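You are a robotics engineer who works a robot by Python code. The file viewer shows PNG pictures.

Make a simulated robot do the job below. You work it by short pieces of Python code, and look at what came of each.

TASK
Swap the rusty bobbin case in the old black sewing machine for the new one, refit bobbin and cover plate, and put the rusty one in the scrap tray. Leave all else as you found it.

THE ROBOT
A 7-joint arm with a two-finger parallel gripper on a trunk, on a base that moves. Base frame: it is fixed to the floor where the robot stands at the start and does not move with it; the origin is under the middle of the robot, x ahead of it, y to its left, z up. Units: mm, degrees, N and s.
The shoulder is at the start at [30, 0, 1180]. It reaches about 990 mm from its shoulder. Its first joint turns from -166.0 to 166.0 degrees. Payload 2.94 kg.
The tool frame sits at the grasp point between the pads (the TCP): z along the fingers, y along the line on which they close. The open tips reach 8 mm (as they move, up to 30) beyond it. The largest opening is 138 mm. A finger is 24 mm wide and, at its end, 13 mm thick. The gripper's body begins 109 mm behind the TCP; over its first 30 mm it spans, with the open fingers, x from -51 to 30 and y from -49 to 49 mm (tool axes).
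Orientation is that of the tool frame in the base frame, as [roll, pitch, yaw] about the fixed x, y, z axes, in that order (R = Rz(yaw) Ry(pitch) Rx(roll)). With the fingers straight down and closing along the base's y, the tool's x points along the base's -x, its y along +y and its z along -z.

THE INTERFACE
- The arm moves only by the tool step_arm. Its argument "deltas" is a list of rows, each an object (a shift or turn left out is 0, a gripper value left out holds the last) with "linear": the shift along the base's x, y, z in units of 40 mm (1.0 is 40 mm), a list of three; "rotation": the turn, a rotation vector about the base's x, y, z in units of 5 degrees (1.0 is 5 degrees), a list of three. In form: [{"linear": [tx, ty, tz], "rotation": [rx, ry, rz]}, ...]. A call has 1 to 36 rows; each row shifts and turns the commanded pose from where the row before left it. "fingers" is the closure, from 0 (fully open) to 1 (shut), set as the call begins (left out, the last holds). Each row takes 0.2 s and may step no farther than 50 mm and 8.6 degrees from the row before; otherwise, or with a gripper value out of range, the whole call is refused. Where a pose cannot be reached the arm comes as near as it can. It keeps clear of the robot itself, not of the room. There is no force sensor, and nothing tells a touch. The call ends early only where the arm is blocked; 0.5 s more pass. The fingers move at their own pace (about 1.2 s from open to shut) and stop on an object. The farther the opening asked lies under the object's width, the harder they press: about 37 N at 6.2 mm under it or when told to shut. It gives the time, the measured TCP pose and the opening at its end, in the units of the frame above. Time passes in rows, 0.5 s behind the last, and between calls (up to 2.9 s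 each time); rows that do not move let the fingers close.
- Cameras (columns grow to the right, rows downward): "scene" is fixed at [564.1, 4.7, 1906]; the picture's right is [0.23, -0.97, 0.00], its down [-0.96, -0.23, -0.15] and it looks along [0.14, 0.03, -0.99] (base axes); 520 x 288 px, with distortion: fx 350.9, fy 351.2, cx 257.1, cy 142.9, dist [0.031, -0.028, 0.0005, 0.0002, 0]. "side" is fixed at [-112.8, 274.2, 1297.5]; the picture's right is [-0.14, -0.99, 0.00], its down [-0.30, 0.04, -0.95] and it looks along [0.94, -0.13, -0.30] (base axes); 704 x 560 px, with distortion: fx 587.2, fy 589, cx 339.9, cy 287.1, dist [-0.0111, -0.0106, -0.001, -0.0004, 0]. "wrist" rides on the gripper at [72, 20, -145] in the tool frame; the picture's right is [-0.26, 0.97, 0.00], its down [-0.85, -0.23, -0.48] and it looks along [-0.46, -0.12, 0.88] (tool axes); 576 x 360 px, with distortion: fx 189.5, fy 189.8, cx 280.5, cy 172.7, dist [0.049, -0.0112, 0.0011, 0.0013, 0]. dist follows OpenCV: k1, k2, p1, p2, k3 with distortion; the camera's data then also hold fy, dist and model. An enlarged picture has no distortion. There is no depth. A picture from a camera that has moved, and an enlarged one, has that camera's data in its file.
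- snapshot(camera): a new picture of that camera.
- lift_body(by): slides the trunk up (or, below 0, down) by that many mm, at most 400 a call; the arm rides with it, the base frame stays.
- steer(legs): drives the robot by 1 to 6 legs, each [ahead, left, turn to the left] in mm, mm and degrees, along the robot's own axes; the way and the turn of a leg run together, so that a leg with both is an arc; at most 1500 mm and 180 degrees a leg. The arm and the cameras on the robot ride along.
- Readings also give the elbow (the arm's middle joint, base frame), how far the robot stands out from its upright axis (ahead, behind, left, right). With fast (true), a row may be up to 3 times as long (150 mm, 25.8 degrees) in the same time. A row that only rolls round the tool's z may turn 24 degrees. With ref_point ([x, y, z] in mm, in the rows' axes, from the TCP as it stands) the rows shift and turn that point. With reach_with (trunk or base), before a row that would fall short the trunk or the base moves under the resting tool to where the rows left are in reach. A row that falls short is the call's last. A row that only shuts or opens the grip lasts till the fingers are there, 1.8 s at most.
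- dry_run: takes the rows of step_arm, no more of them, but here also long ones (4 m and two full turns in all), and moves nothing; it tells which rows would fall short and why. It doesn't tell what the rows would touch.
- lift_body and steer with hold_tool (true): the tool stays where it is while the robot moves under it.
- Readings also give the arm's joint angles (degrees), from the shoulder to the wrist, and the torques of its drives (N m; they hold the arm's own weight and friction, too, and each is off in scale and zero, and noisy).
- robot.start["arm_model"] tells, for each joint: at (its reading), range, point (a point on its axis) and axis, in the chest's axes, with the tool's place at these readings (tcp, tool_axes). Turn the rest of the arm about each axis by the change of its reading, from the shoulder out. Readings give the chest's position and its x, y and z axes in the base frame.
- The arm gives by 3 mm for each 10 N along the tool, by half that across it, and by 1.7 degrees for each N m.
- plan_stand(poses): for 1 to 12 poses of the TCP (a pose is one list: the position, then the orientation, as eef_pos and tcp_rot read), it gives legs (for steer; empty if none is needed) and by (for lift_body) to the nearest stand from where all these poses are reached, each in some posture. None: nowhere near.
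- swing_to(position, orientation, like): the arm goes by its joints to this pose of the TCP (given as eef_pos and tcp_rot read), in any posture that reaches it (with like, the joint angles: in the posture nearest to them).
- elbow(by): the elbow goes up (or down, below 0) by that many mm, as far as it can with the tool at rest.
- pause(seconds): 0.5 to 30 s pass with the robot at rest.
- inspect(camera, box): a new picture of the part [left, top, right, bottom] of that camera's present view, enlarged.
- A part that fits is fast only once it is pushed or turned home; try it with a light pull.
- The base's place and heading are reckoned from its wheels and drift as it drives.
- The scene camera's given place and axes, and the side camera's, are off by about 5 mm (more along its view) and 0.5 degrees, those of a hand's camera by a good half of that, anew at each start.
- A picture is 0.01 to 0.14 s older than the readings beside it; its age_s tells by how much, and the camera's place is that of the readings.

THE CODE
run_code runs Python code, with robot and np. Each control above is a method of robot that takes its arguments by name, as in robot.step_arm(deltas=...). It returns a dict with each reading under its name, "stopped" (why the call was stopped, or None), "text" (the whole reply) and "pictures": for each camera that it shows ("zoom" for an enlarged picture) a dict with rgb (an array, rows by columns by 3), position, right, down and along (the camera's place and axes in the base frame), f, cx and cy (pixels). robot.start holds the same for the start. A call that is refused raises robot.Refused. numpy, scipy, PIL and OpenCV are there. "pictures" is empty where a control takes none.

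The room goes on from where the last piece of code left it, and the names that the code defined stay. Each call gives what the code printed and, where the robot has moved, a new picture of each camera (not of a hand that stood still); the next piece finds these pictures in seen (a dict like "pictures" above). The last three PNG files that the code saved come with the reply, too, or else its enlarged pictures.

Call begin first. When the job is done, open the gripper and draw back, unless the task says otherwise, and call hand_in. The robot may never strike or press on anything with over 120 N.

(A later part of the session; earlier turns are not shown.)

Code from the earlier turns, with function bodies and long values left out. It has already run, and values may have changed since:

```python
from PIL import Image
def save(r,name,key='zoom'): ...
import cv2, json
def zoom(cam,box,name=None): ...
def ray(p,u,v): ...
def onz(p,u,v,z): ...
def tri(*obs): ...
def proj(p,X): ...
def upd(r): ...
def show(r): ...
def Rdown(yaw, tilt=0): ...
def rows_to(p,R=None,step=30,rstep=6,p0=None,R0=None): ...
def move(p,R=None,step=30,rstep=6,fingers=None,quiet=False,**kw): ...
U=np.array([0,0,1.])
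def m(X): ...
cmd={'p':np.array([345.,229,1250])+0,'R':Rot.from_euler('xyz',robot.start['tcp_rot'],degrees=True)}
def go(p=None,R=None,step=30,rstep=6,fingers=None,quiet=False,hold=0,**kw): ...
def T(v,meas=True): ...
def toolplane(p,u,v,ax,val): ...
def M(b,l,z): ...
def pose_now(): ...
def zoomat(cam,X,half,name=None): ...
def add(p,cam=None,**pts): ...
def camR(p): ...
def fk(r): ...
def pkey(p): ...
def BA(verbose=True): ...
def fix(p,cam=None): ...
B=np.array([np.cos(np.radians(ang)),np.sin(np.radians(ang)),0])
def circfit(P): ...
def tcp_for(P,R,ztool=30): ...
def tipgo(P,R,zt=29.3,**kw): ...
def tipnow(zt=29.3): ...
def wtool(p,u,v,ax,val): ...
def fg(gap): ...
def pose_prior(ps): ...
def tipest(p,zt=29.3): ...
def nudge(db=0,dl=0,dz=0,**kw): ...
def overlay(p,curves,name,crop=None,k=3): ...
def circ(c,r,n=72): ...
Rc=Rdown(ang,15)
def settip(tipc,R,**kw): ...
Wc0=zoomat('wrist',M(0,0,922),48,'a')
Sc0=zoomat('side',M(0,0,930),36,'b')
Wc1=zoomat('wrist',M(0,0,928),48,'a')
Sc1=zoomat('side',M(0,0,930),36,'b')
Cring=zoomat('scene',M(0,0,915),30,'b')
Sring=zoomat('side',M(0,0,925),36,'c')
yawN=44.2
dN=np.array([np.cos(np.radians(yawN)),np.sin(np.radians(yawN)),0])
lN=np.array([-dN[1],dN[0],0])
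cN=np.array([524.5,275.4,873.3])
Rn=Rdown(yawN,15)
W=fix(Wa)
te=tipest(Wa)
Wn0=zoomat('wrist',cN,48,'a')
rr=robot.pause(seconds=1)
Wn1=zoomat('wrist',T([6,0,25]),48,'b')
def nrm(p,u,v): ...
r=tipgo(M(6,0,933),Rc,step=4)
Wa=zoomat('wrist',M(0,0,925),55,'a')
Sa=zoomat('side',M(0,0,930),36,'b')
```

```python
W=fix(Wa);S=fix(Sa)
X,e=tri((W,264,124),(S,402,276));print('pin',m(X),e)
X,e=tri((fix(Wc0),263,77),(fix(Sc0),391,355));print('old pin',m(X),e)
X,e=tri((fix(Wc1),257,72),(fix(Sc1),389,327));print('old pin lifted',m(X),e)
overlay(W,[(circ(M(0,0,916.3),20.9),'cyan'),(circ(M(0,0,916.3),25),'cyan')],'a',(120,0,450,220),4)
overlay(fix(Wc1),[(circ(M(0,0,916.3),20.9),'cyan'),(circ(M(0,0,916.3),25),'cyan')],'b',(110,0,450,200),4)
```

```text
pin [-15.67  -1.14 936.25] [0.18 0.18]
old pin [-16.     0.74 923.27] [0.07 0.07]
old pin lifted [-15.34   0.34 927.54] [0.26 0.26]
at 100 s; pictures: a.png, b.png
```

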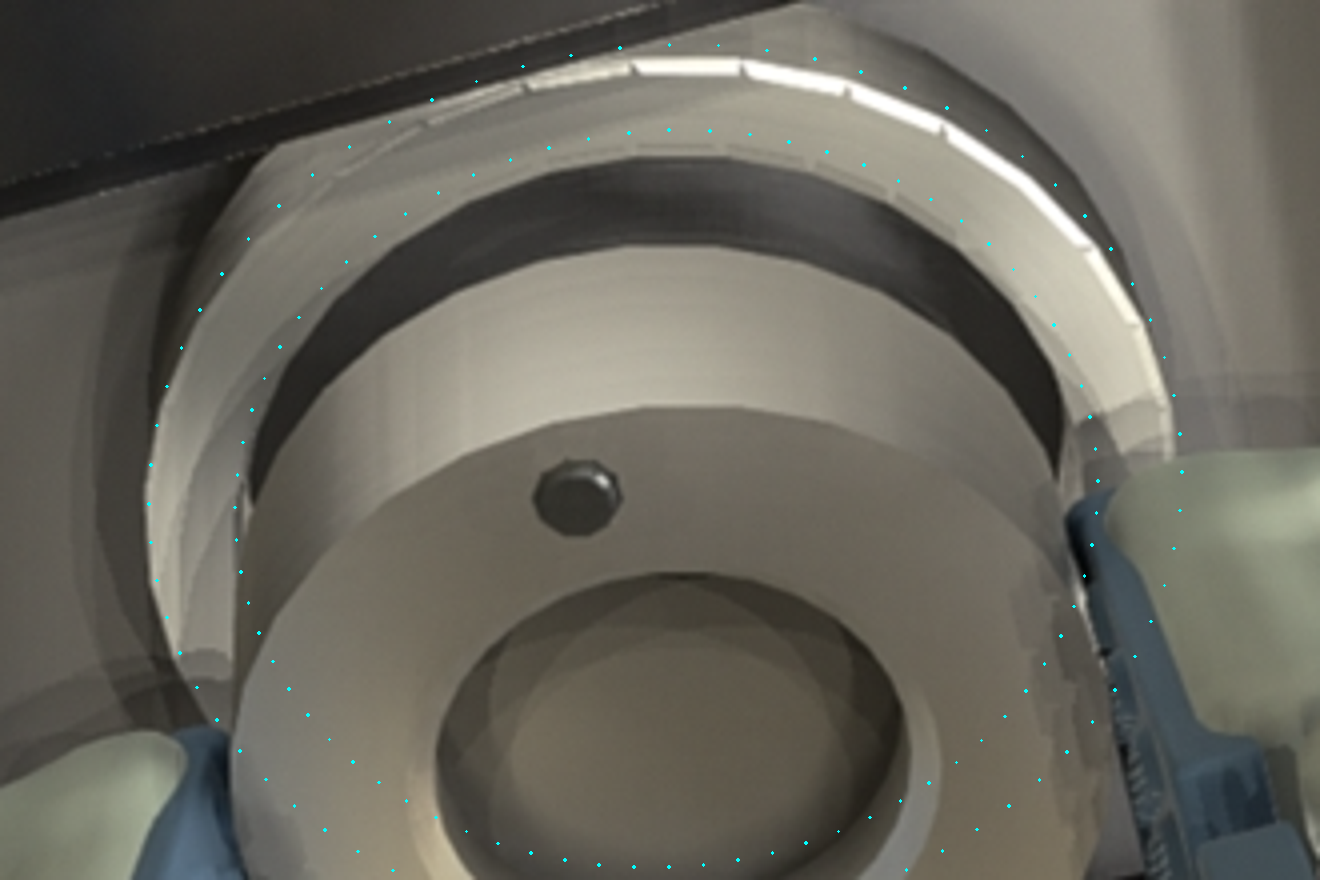

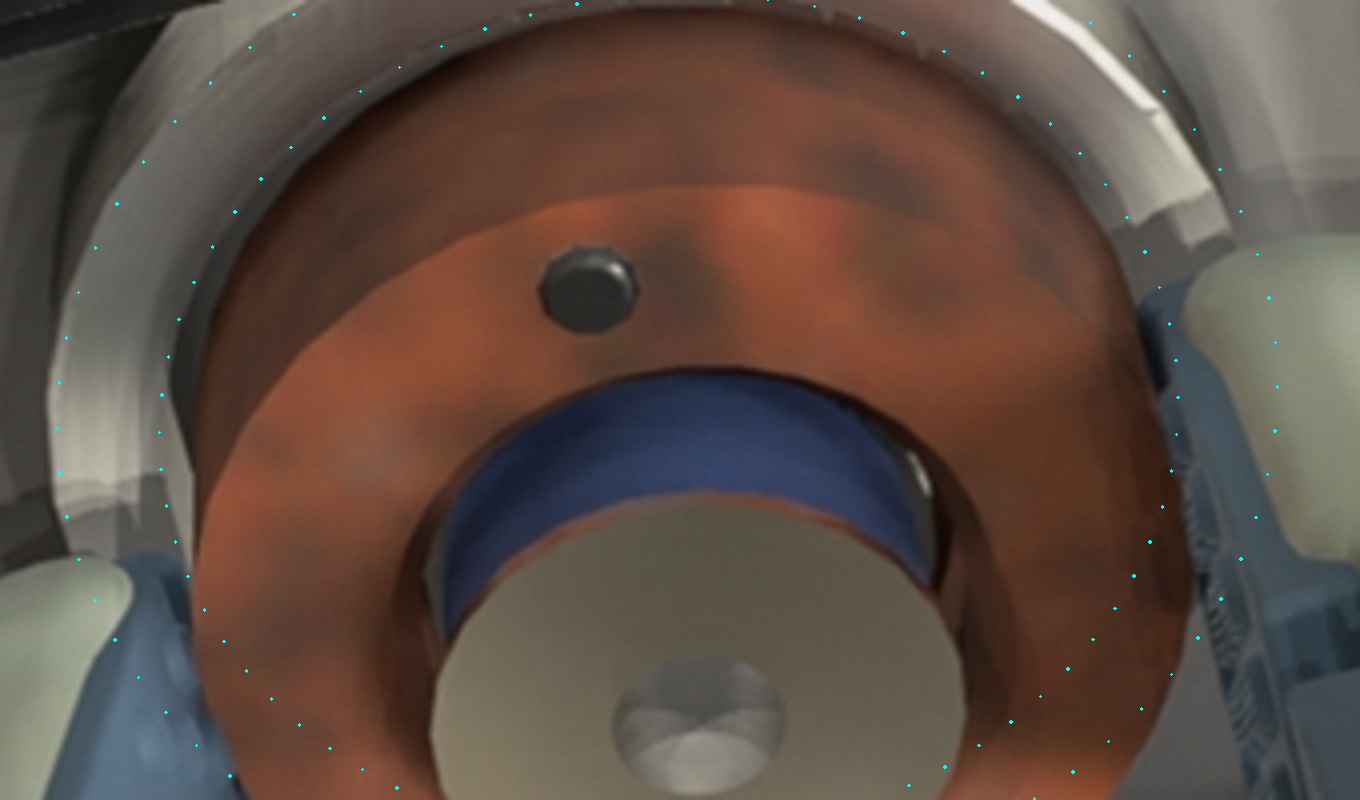

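```python
def refine(p,tmplp,uv,guess,h=16,s=25):
    a=cv2.cvtColor(tmplp['rgb'],cv2.COLOR_RGB2GRAY);b=cv2.cvtColor(p['rgb'],cv2.COLOR_RGB2GRAY)
    u,v=[int(round(x)) for x in uv];t=a[v-h:v+h+1,u-h:u+h+1]
    gu,gv=[int(round(x)) for x in guess];x0,y0=max(gu-h-s,0),max(gv-h-s,0)
    res=cv2.matchTemplate(b[y0:gv+h+s+1,x0:gu+h+s+1],t,cv2.TM_CCOEFF_NORMED)
    _,mx,_,loc=cv2.minMaxLoc(res);return np.array([x0+loc[0]+h,y0+loc[1]+h]),mx
Wt,St=Wa,Sa
def casepin(names=('a','b')):
    Wa=zoomat('wrist',M(0,0,925),55,names[0]);Sa=zoomat('side',M(0,0,930),36,names[1])
    W=fix(Wa);S=fix(Sa)
    gw=np.array([264-Wt['cx']+Wa['cx'],124-Wt['cy']+Wa['cy']]);uw,mw=refine(Wa,Wt,(264,124),gw)
    g=proj(S,T([0,0,29.3])-22.8*B+4*U);us,ms=refine(Sa,St,(402,276),g)
    X,e=tri((W,*uw),(S,*us));print('pin',m(X),e,uw-gw,us,round(mw,2),round(ms,2),'tip',tipest(Wa));return Wa,Sa,m(X)
r=nudge(-0.2,1.3,-3)
Wa,Sa,pin=casepin()
```

```text
t 100.7 pos [697.7, -0.3, 956.6] err [ 0.31 -2.59 -2.5 ] rerr [-0.32 -0.57 -0.01] gap 39.5 stop None tq [-0.88, -22.06, 2.53, -7.3, 0.19, -0.49, 0.04]
pin [-16.55   0.31 933.89] [0.35 0.35] [0.  0.5] [397 292] 0.98 0.99 tip [  6.39   0.08 928.86]
at 101 s; pictures: scene, wrist, side, a.png, b.png
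```

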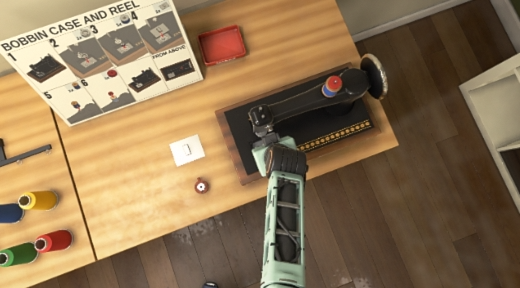

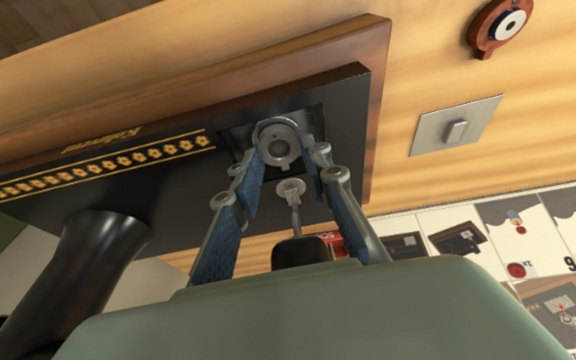

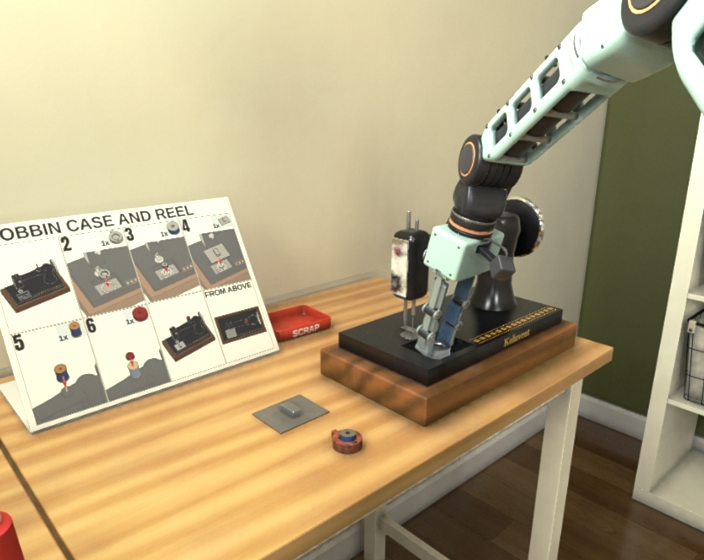

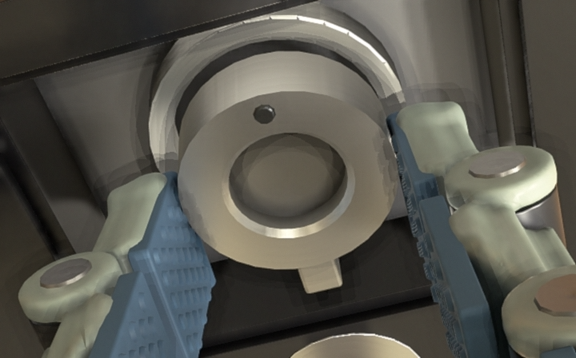

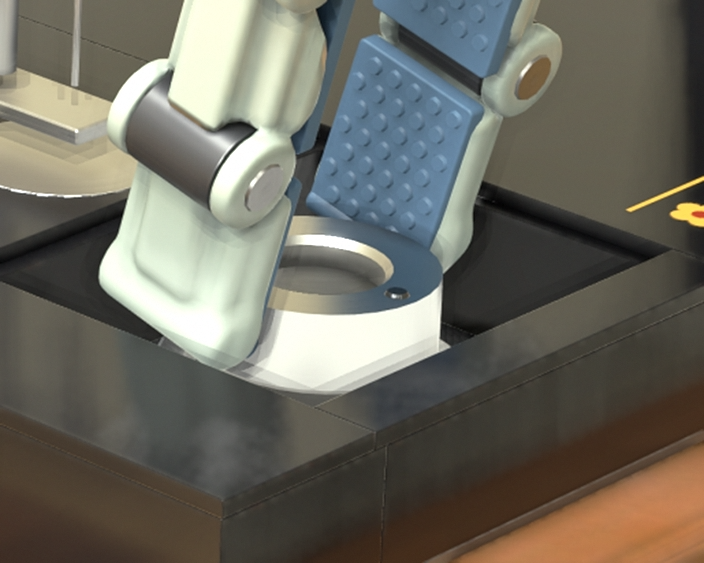

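```python
print(proj(fix(Sa),M(-16,0.2,933.5)))
r=nudge(0.5,0,-2);Wa,Sa,pin=casepin((None,None))
r=nudge(0,0,-2);Wa,Sa,pin=casepin((None,None))
r=nudge(0,0,-2);Wa,Sa,pin=casepin()
```

```text
[396.18 294.54]
t 101.4 pos [697.5, -0.1, 954.4] err [-0.31 -2.67 -2.7 ] rerr [-0.24 -0.52  0.02] gap 39.5 stop None tq [-1.21, -22.54, 2.57, -7.06, 0.16, -0.5, 0.08]
pin [-16.61   1.42 931.21] [0.52 0.52] [-0.2 -1.3] [391 309] 0.99 0.98 tip [  5.99   1.17 926.54]
t 101.9 pos [697.1, 2.0, 952.6] err [-0.71 -0.57 -2.5 ] rerr [-0.24 -0.52  0.02] gap 39.5 stop None tq [-0.84, -22.51, 2.51, -7.04, 0.17, -0.5, 0.04]
pin [-16.14   1.81 929.09] [0.01 0.01] [0.  0.1] [389 323] 0.99 0.98 tip [  6.76   1.79 924.84]
t 102.4 pos [698.2, -0.6, 950.8] err [ 0.39 -3.17 -2.3 ] rerr [-0.26 -0.65 -0.01] gap 39.5 stop None tq [-0.91, -20.44, 2.74, -5.89, 0.35, -0.15, -0.01]
pin [-15.81   0.16 927.68] [0.48 0.48] [0.  0.1] [391 326] 0.99 0.97 tip [  6.71  -0.02 923.26]
at 102 s; pictures: scene, wrist, side, a.png, b.png
```

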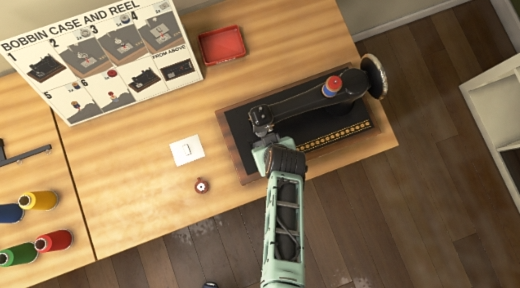

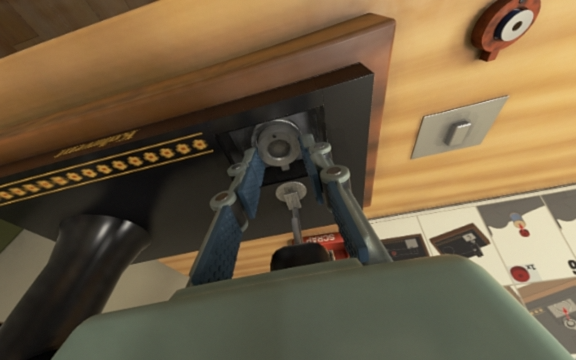

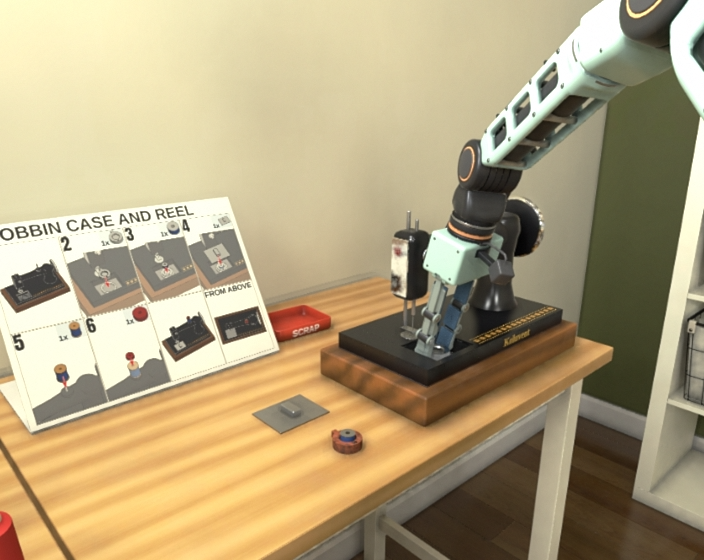

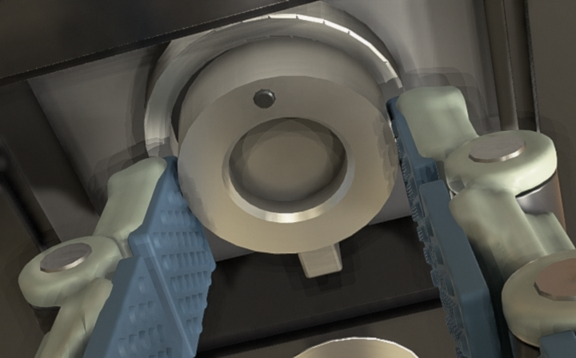

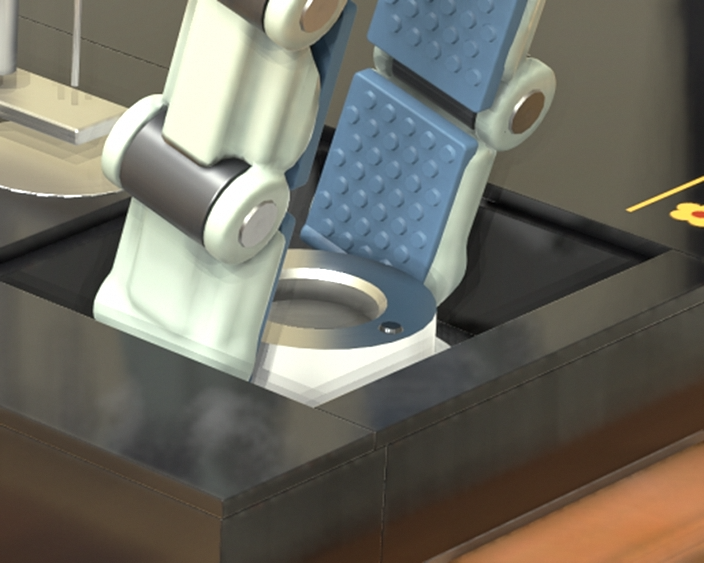

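```python
r=nudge(0,-0.9,0);Wa,Sa,pin=casepin((None,None))
r=nudge(0,0,-1);Wa,Sa,pin=casepin()
```

```text
t 102.6 pos [698.3, -0.8, 950.7] err [-0.   -2.62 -2.4 ] rerr [-0.26 -0.65 -0.01] gap 39.5 stop None tq [-1.08, -20.35, 2.71, -6.21, 0.29, 0.0, -0.01]
pin [-15.62  -0.1  927.37] [0.47 0.47] [-0.1 -1.1] [391 327] 0.98 0.99 tip [  6.72  -0.26 923.16]
t 102.9 pos [698.4, -1.0, 950.5] err [ 0.1  -2.82 -1.6 ] rerr [-0.32 -0.57 -0.01] gap 39.5 stop None tq [-1.02, -19.85, 2.58, -6.12, 0.28, 0.04, -0.01]
pin [-15.74  -0.3  927.14] [0.53 0.53] [-0.1 -1.1] [392 328] 0.98 0.98 tip [  6.55  -0.48 922.86]
at 103 s; pictures: scene, wrist, side, a.png, b.png
```

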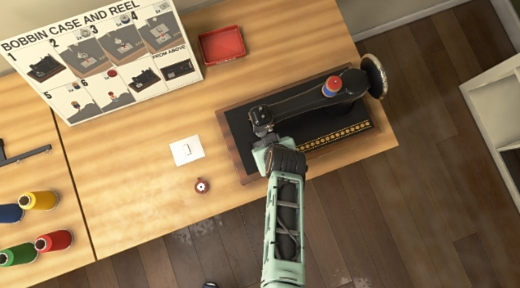

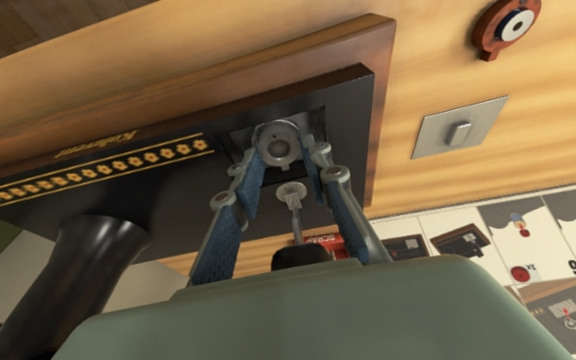

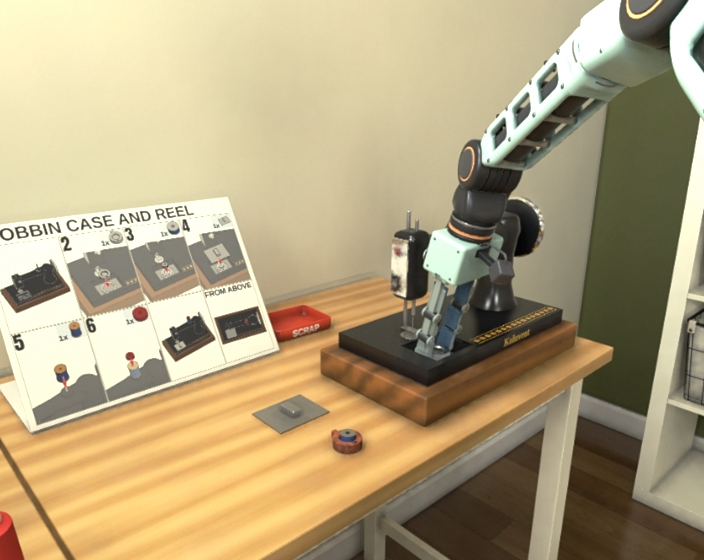

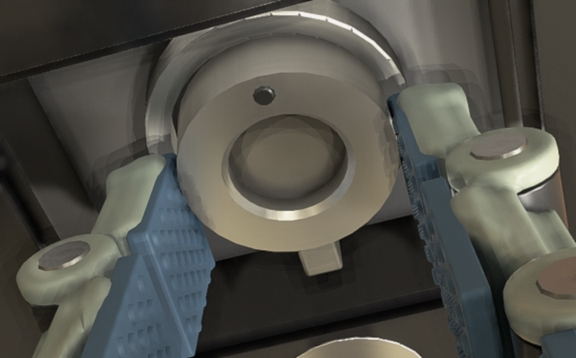

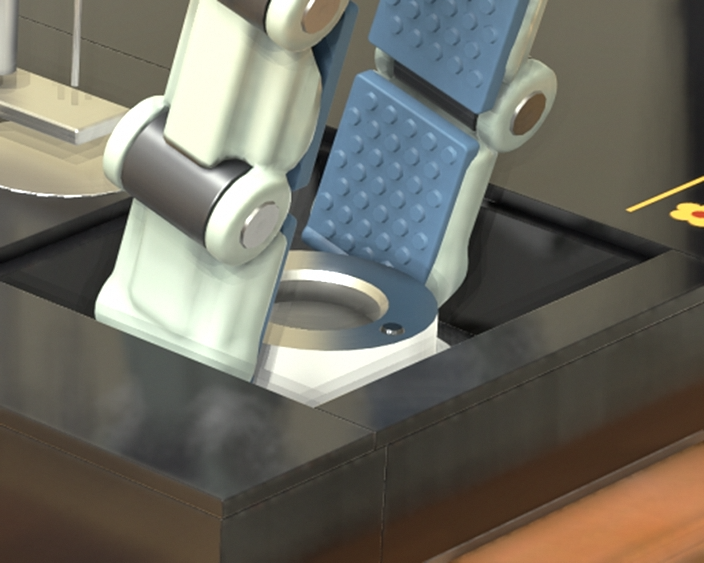

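```python
Cr,Sr=fix(Cring),fix(Sring)
for uv in [(211,84),(215,96),(238,75),(241,86)]: print('notch scene',m(onz(Cr,*uv,916.3)))
for uv in [(221,284),(243,293),(186,299),(206,308)]: print('notch side',m(onz(Sr,*uv,916.3)))
print(m(tri((Cr,238,75),(Sr,221,284))[0]),m(tri((Cr,241,86),(Sr,243,293))[0]))
W=fix(Wa)
for uv in [(307,277),(343,268)]: print('lug',m(onz(W,*uv,924.7)))
print('centre',circfit([m(onz(W,*u,926.7)) for u in [(177,163),(398,152),(285,72),(280,252)]]))
Wo=fix(Wc0)
for uv in [(309,283),(349,274)]: print('old lug',m(onz(Wo,*uv,920.7)))
overlay(W,[(circ(M(0,0,916.3),20.9),'cyan'),(circ(M(0,0,916.3),25),'cyan')],'a',(120,0,450,300),4)
Image.fromarray(Cring['rgb']).crop((160,50,340,240)).resize((900,950),Image.BICUBIC).save('b.png')
Image.fromarray(Sring['rgb']).crop((140,240,480,400)).resize((1360,640),Image.BICUBIC).save('c.png')
```

```text
notch scene [ 23.75   4.58 916.3 ]
notch scene [ 19.59   4.76 916.3 ]
notch scene [ 23.42  -4.72 916.3 ]
notch scene [ 19.68  -4.34 916.3 ]
notch side [ 23.37  -2.95 916.3 ]
notch side [ 18.64  -2.85 916.3 ]
notch side [ 23.25   5.94 916.3 ]
notch side [ 18.76   6.25 916.3 ]
[ 23.93  -4.46 915.6 ] [ 19.82  -4.39 915.45]
lug [ 28.86  -4.16 924.7 ]
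lug [ 28.71   3.32 924.7 ]
centre (array([ 0.12, -0.58]), np.float64(19.88759919641101), array([-0.07, -0.07,  0.08,  0.06]))
old lug [ 29.17  -3.24 920.7 ]
old lug [ 29.3    4.02 920.7 ]
at 103 s; pictures: a.png, b.png, c.png
```

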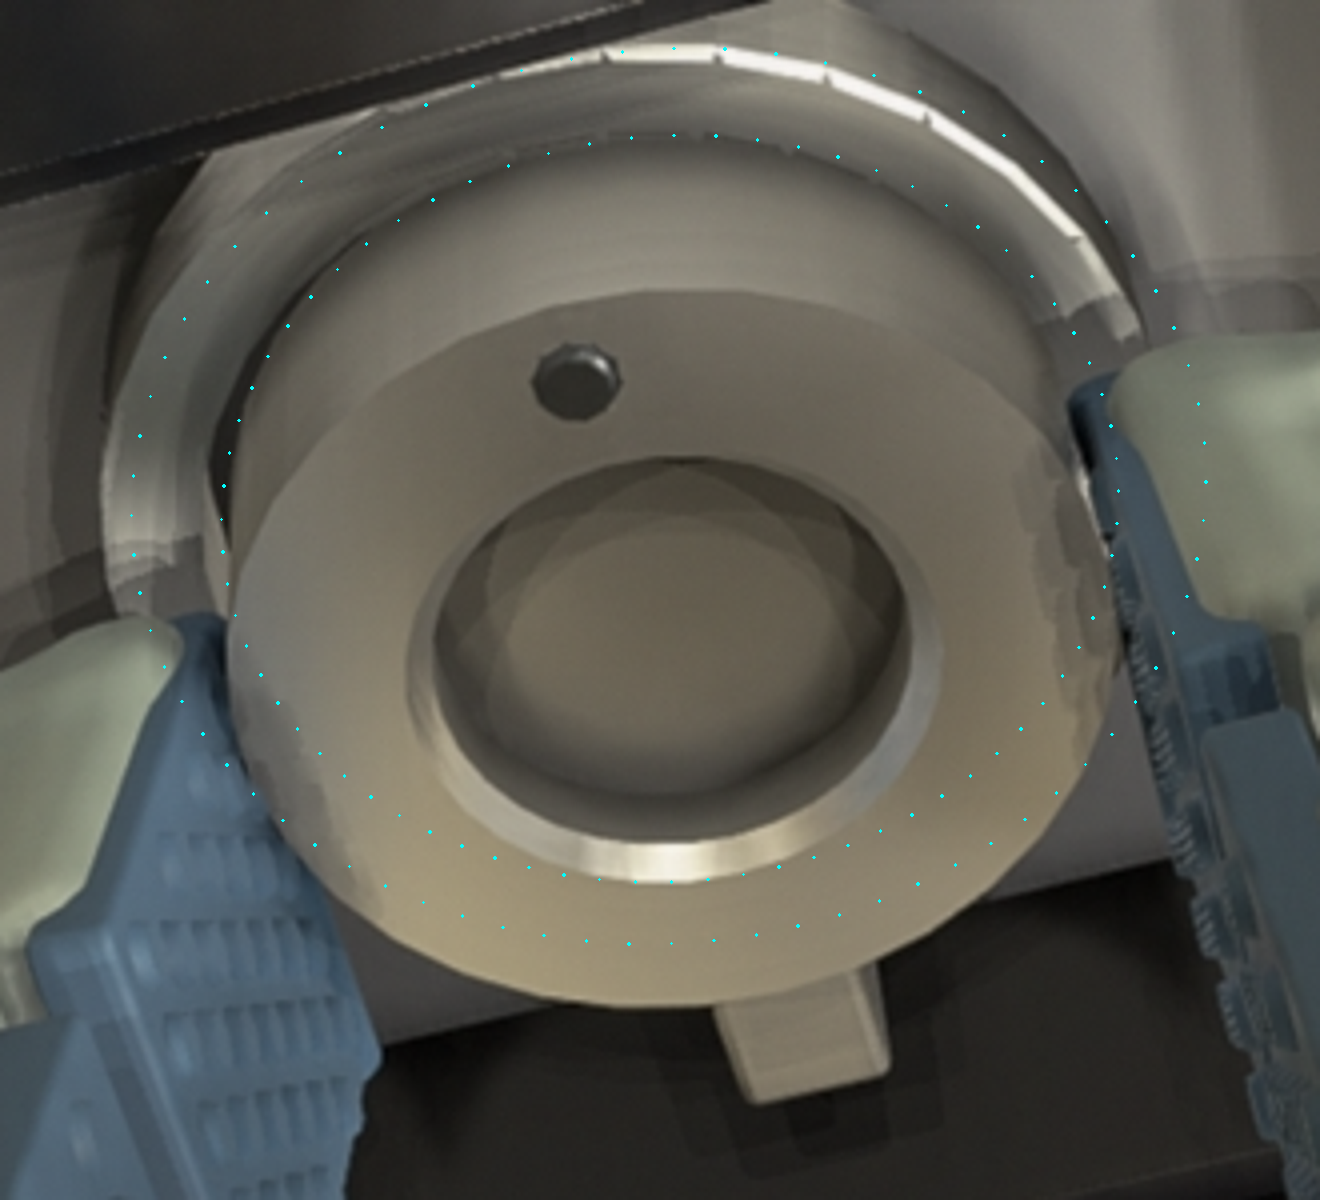

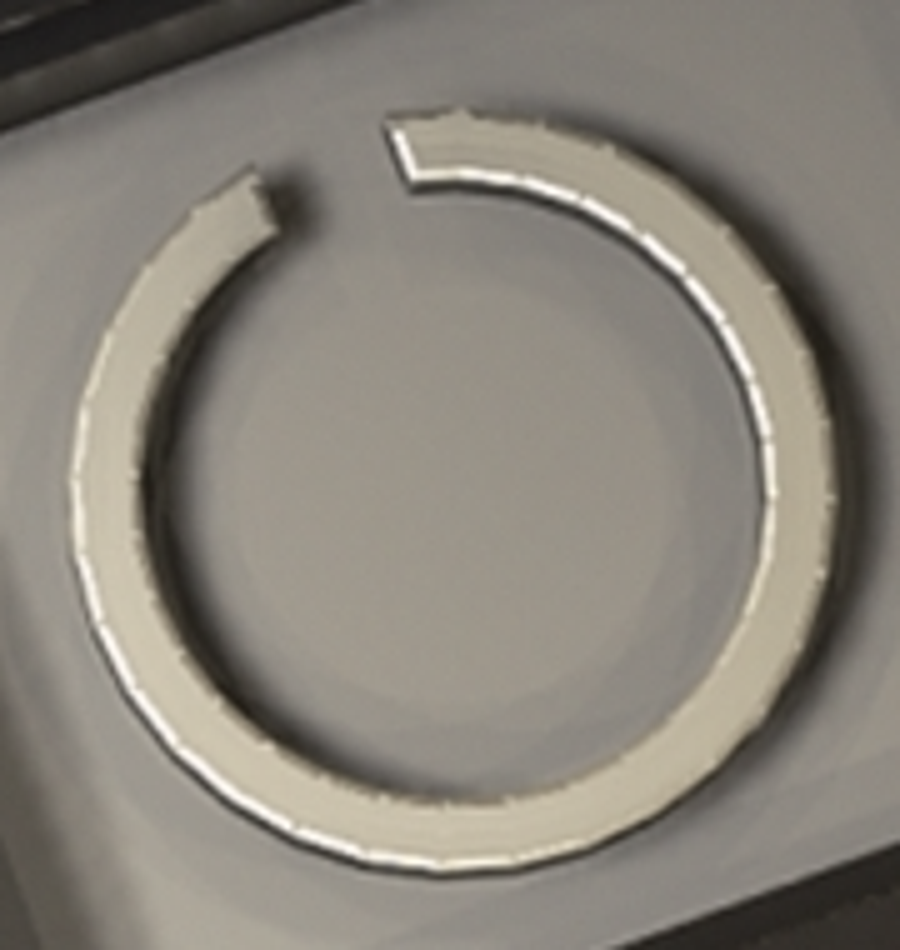

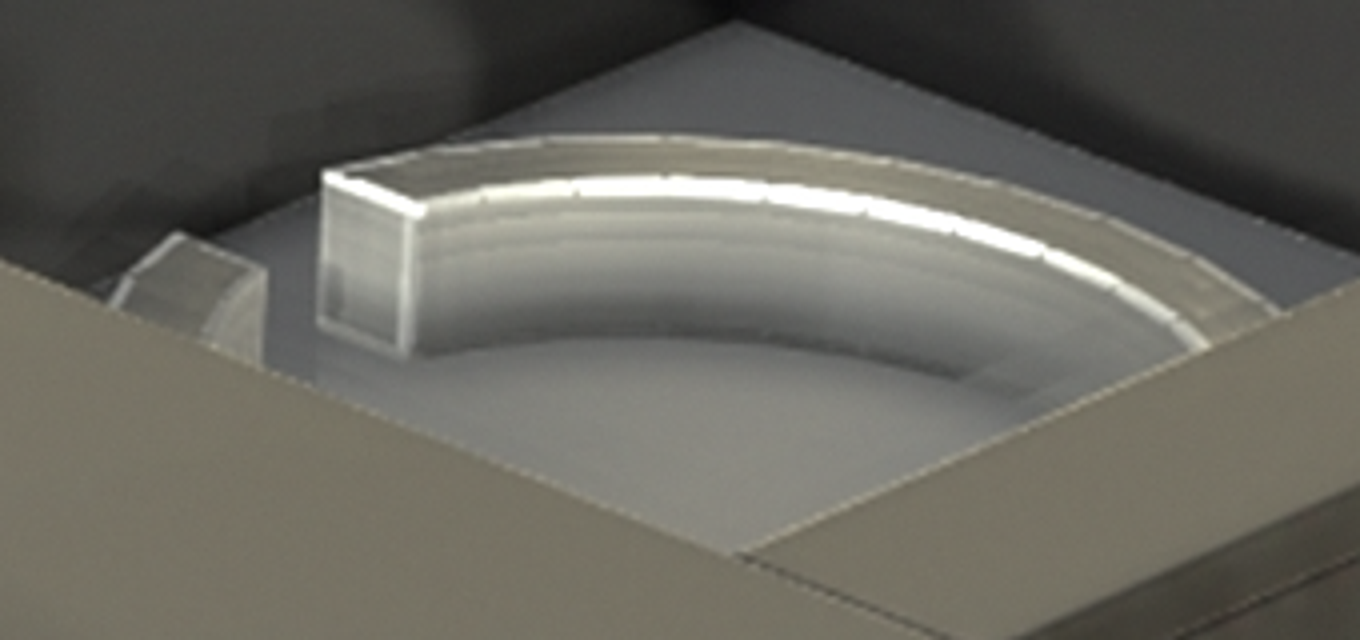

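```python
r=nudge(0,0,3);Wa,Sa,pin=casepin((None,None))
r=nudge(0,-0.7,0);Wa,Sa,pin=casepin((None,'b'))
print(proj(fix(Sa),M(-16,0.0,pin[2])))
overlay(fix(Wa),[(circ(M(0,0,915.6),20.9),'cyan'),(circ(M(0,0,915.6),25),'cyan')],'a',(120,0,450,300),4)
```

```text
t 103.7 pos [696.8, -0.1, 951.6] err [-1.5  -1.92 -3.5 ] rerr [-0.21 -0.38  0.15] gap 39.5 stop None tq [-0.87, -22.83, 2.58, -7.67, 0.21, -0.44, 0.05]
pin [-16.85   1.33 929.33] [0.31 0.31] [-0.1  0.1] [393 321] 0.98 0.98 tip [  6.35   1.12 924.07]
t 104.2 pos [698.5, 0.6, 951.9] err [-0.19 -0.64 -3.2 ] rerr [-0.24 -0.52  0.02] gap 39.5 stop None tq [-0.63, -22.09, 2.77, -7.42, 0.24, -0.48, 0.02]
pin [-16.93   0.46 929.68] [0.06 0.06] [0.  0.1] [399 319] 0.99 0.99 tip [  6.91   0.28 924.1 ]
[395.62 316.43]
at 104 s; pictures: scene, wrist, side, b.png, a.png
```

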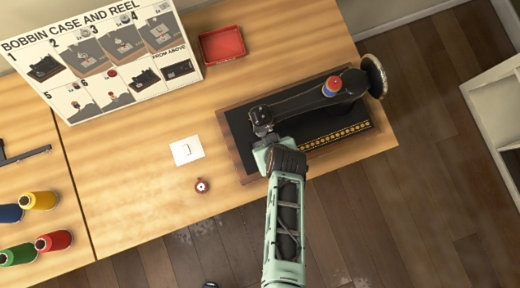

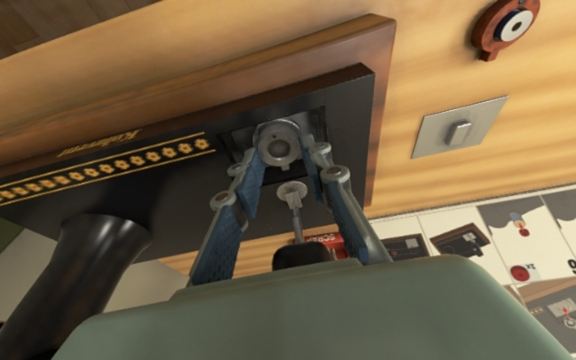

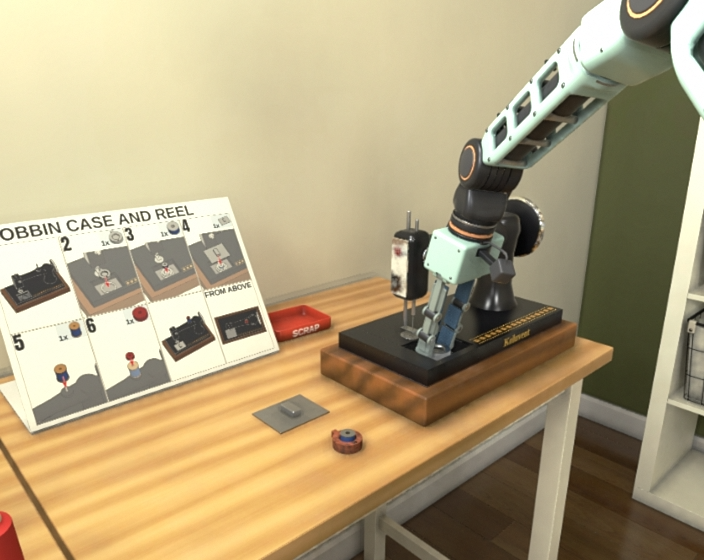

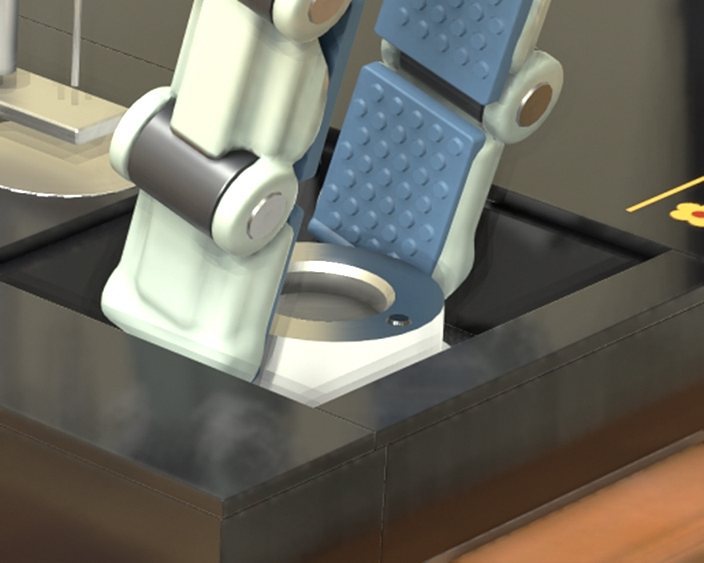

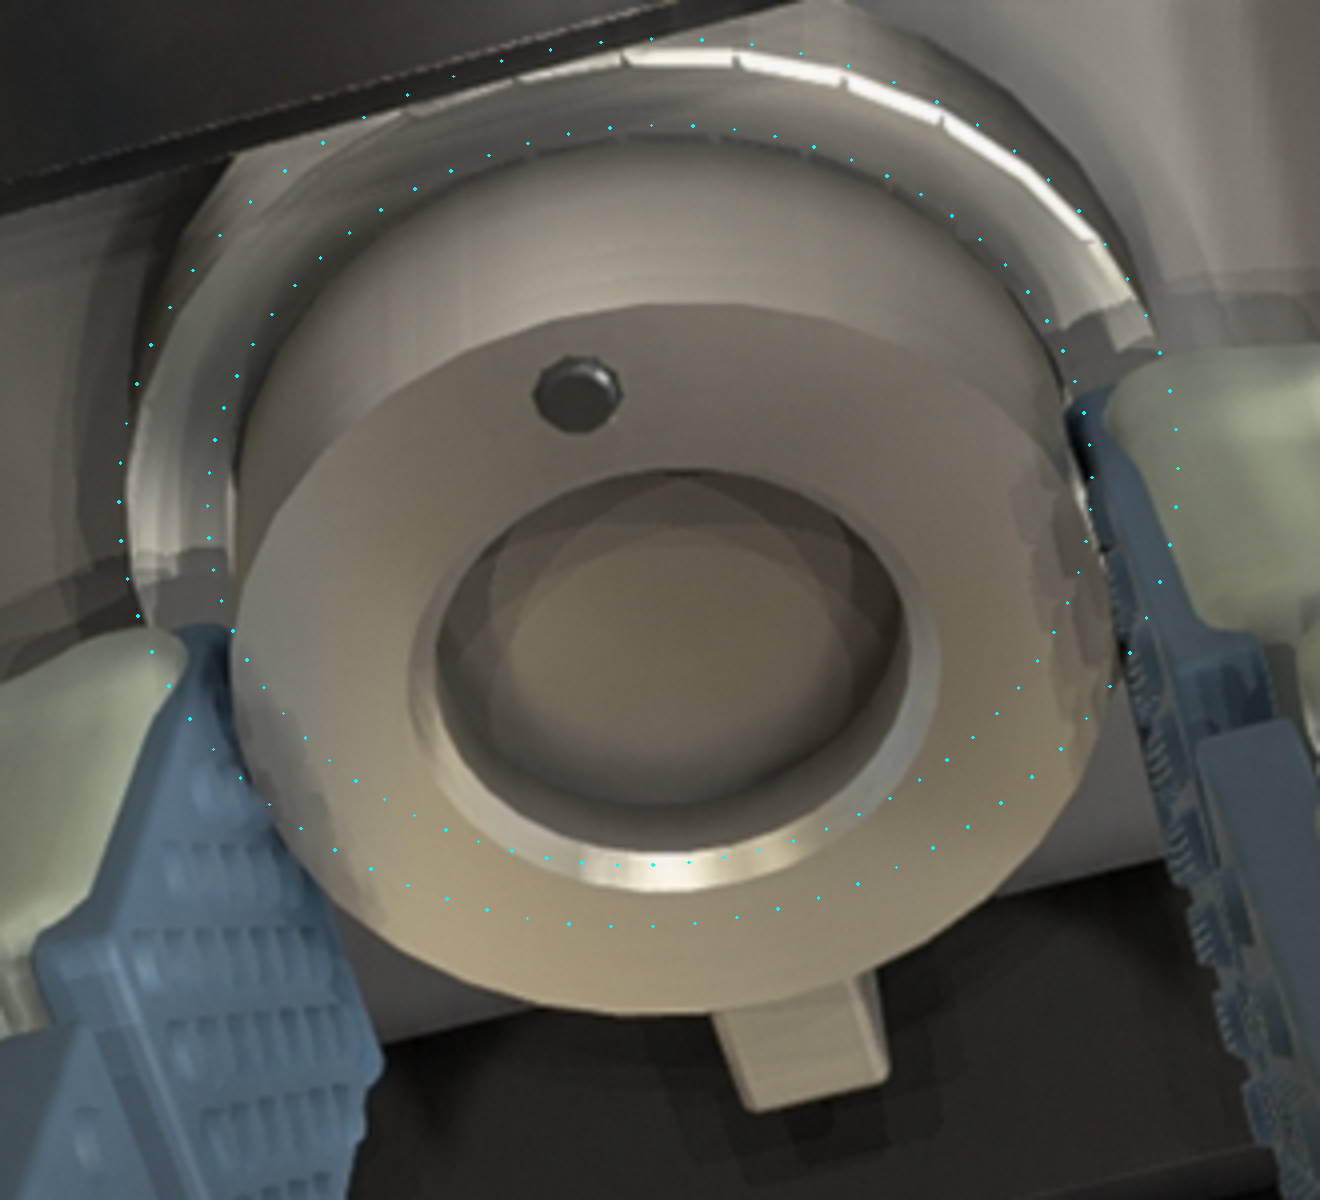

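```python
r=nudge(0.3,0,-2);Wa,Sa,pin=casepin((None,None))
r=nudge(0,0,-2);Wa,Sa,pin=casepin((None,None))
if r['joint torques'][1]<-21:
    r=nudge(0,0,-2)
Wa,Sa,pin=casepin()
```

```text
t 104.9 pos [698.7, 0.5, 951.0] err [-0.24 -0.9  -2.1 ] rerr [-0.24 -0.52  0.02] gap 39.5 stop None tq [-0.5, -22.95, 2.52, -7.08, 0.17, -0.53, 0.05]
pin [-16.06   0.1  927.7 ] [0. 0.] [ 0.  -1.1] [395 328] 0.98 0.98 tip [  7.25  -0.03 922.74]
t 105.4 pos [700.1, 0.5, 949.3] err [ 1.16 -0.9  -1.8 ] rerr [-0.24 -0.52  0.02] gap 39.5 stop None tq [-0.9, -22.47, 2.52, -7.11, 0.16, -0.49, 0.02]
pin [-15.26  -0.59 925.57] [0.37 0.37] [0.  0.2] [395 339] 0.98 0.97 tip [  8.09  -0.52 921.24]
t 105.8 pos [698.5, -0.8, 948.2] err [-0.44 -2.2  -0.9 ] rerr [-0.24 -0.52  0.02] gap 39.5 stop None tq [-0.35, -20.57, 2.56, -6.79, 0.22, -0.43, -0.01]
pin [-15.89  -0.6  924.58] [0.16 0.16] [0.1 0.6] [395 344] 0.98 0.96 tip [  6.73  -0.65 920.44]
at 106 s; pictures: scene, wrist, side, a.png, b.png
```

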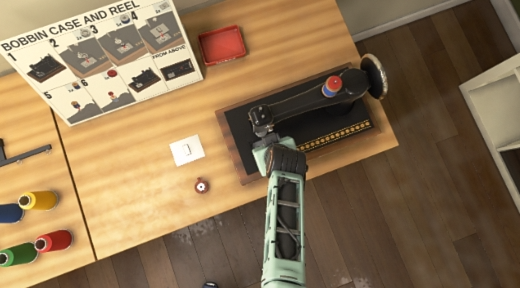

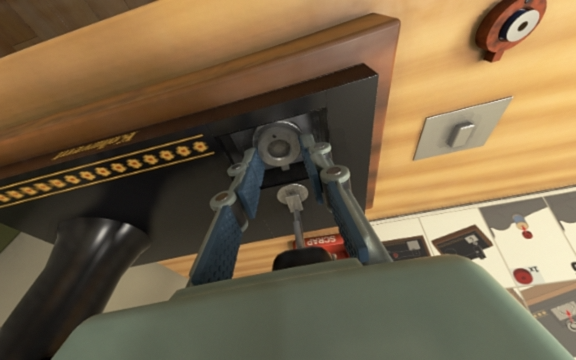

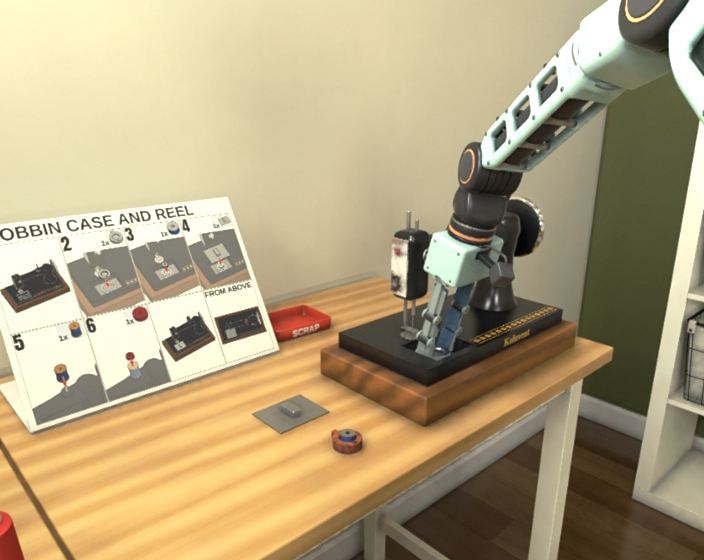

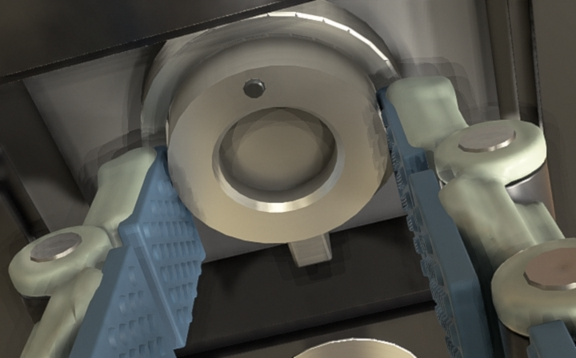

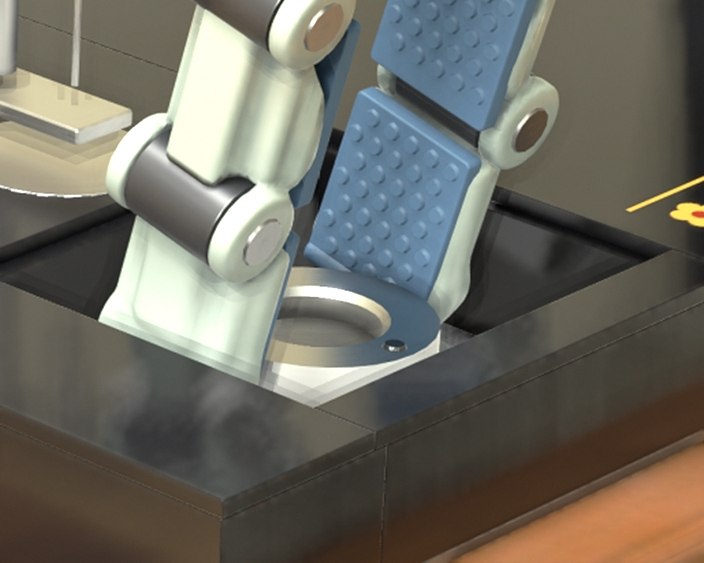

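```python
r=go(fingers=fg(46.5),hold=2)
r=nudge(-1,0,12,step=3,quiet=True)
r=nudge(-3,0,35,step=8)
Wa=zoomat('wrist',M(0,0,922),48,'a');Sa=zoomat('side',M(0,0,930),36,'b')
```

```text
t 106.8 pos [698.0, 0.2, 947.4] err [-0.94 -1.2  -1.7 ] rerr [-0.16 -0.46  0.05] gap 45.8 stop None tq [-0.84, -21.09, 2.2, -6.01, 0.05, -0.29, 0.05]
t 109.5 pos [694.4, -3.9, 993.3] err [-1.2 -3.1 -2.8] rerr [-0.16 -0.46  0.05] gap 45.8 stop None tq [-1.12, -21.84, 2.51, -7.56, 0.24, -0.42, 0.07]
at 110 s; pictures: scene, wrist, side, a.png, b.png
```

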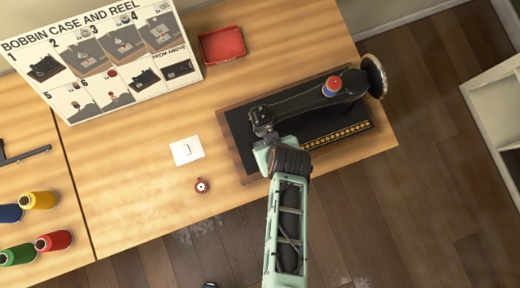

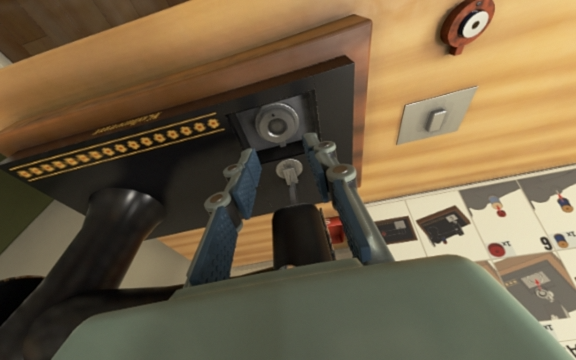

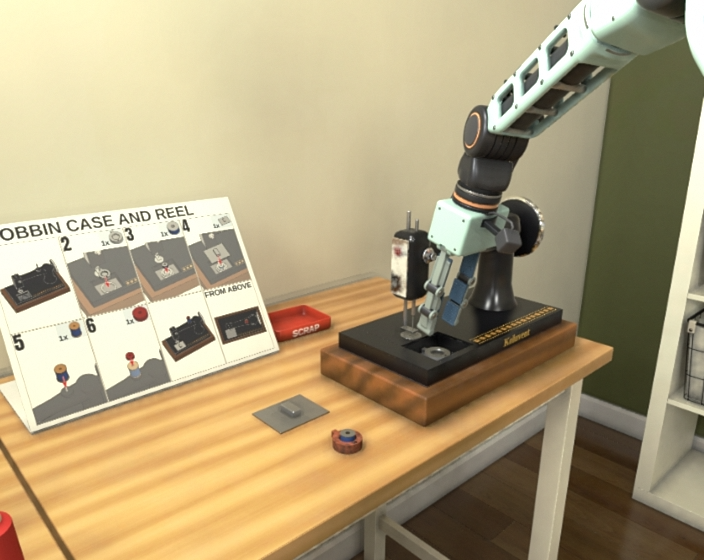

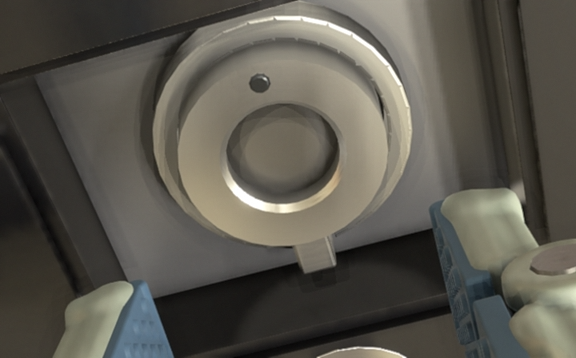

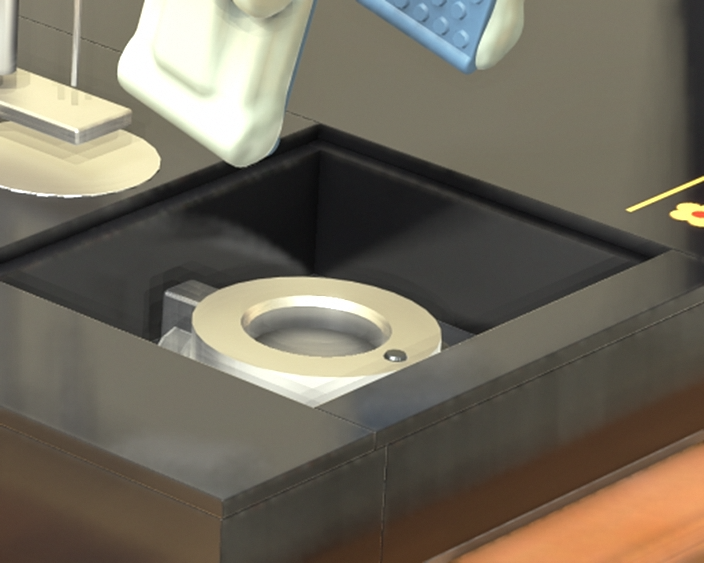

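```python
W,S=fix(Wa),fix(Sa)
for n,a,b in [('pin',(259,82),(395,355)),('lugL',(336,264),(165,291))]:
    X,e=tri((W,*a),(S,*b));print(n,m(X),e)
print('case',circfit([m(onz(W,*u,922.8)) for u in [(178,155),(388,150),(282,51),(280,247)]])[:2],circfit([m(onz(S,*u,922.8)) for u in [(192,322),(441,332),(316,276),(318,376)]])[:2])
Sa=zoomat('side',M(-29,214,870),36);Ca=zoomat('scene',M(-29,214,875),30,'c')
r=nudge(-25,0,0,step=10,quiet=True)
r=tipgo(M(-22,214,965),Rc,step=25,fingers=fg(30),quiet=True)
r=tipgo(M(-22,214,895),Rc,step=10)
Wa=zoomat('wrist',M(-29,214,878),48,'a');Sa=zoomat('side',M(-29,214,875),36,'b');print(tipest(Wa))
```

```text
pin [-16.46  -0.59 922.7 ] [0.52 0.52]
lugL [ 27.97   3.14 920.23] [0.42 0.42]
case (array([-1.49, -0.48]), np.float64(20.183265238950536)) (array([-0.11, -0.31]), np.float64(19.797489630918044))
t 114.4 pos [557.3, 163.5, 922.5] err [ 0.35 -0.94 -1.6 ] rerr [-0.1  -0.55  0.05] gap 30.0 stop None tq [-1.29, -18.56, 1.37, -5.8, -0.09, -0.55, 0.07]
[-21.05 215.04 894.28]
at 114 s; pictures: scene, wrist, side, c.png, a.png, b.png
```

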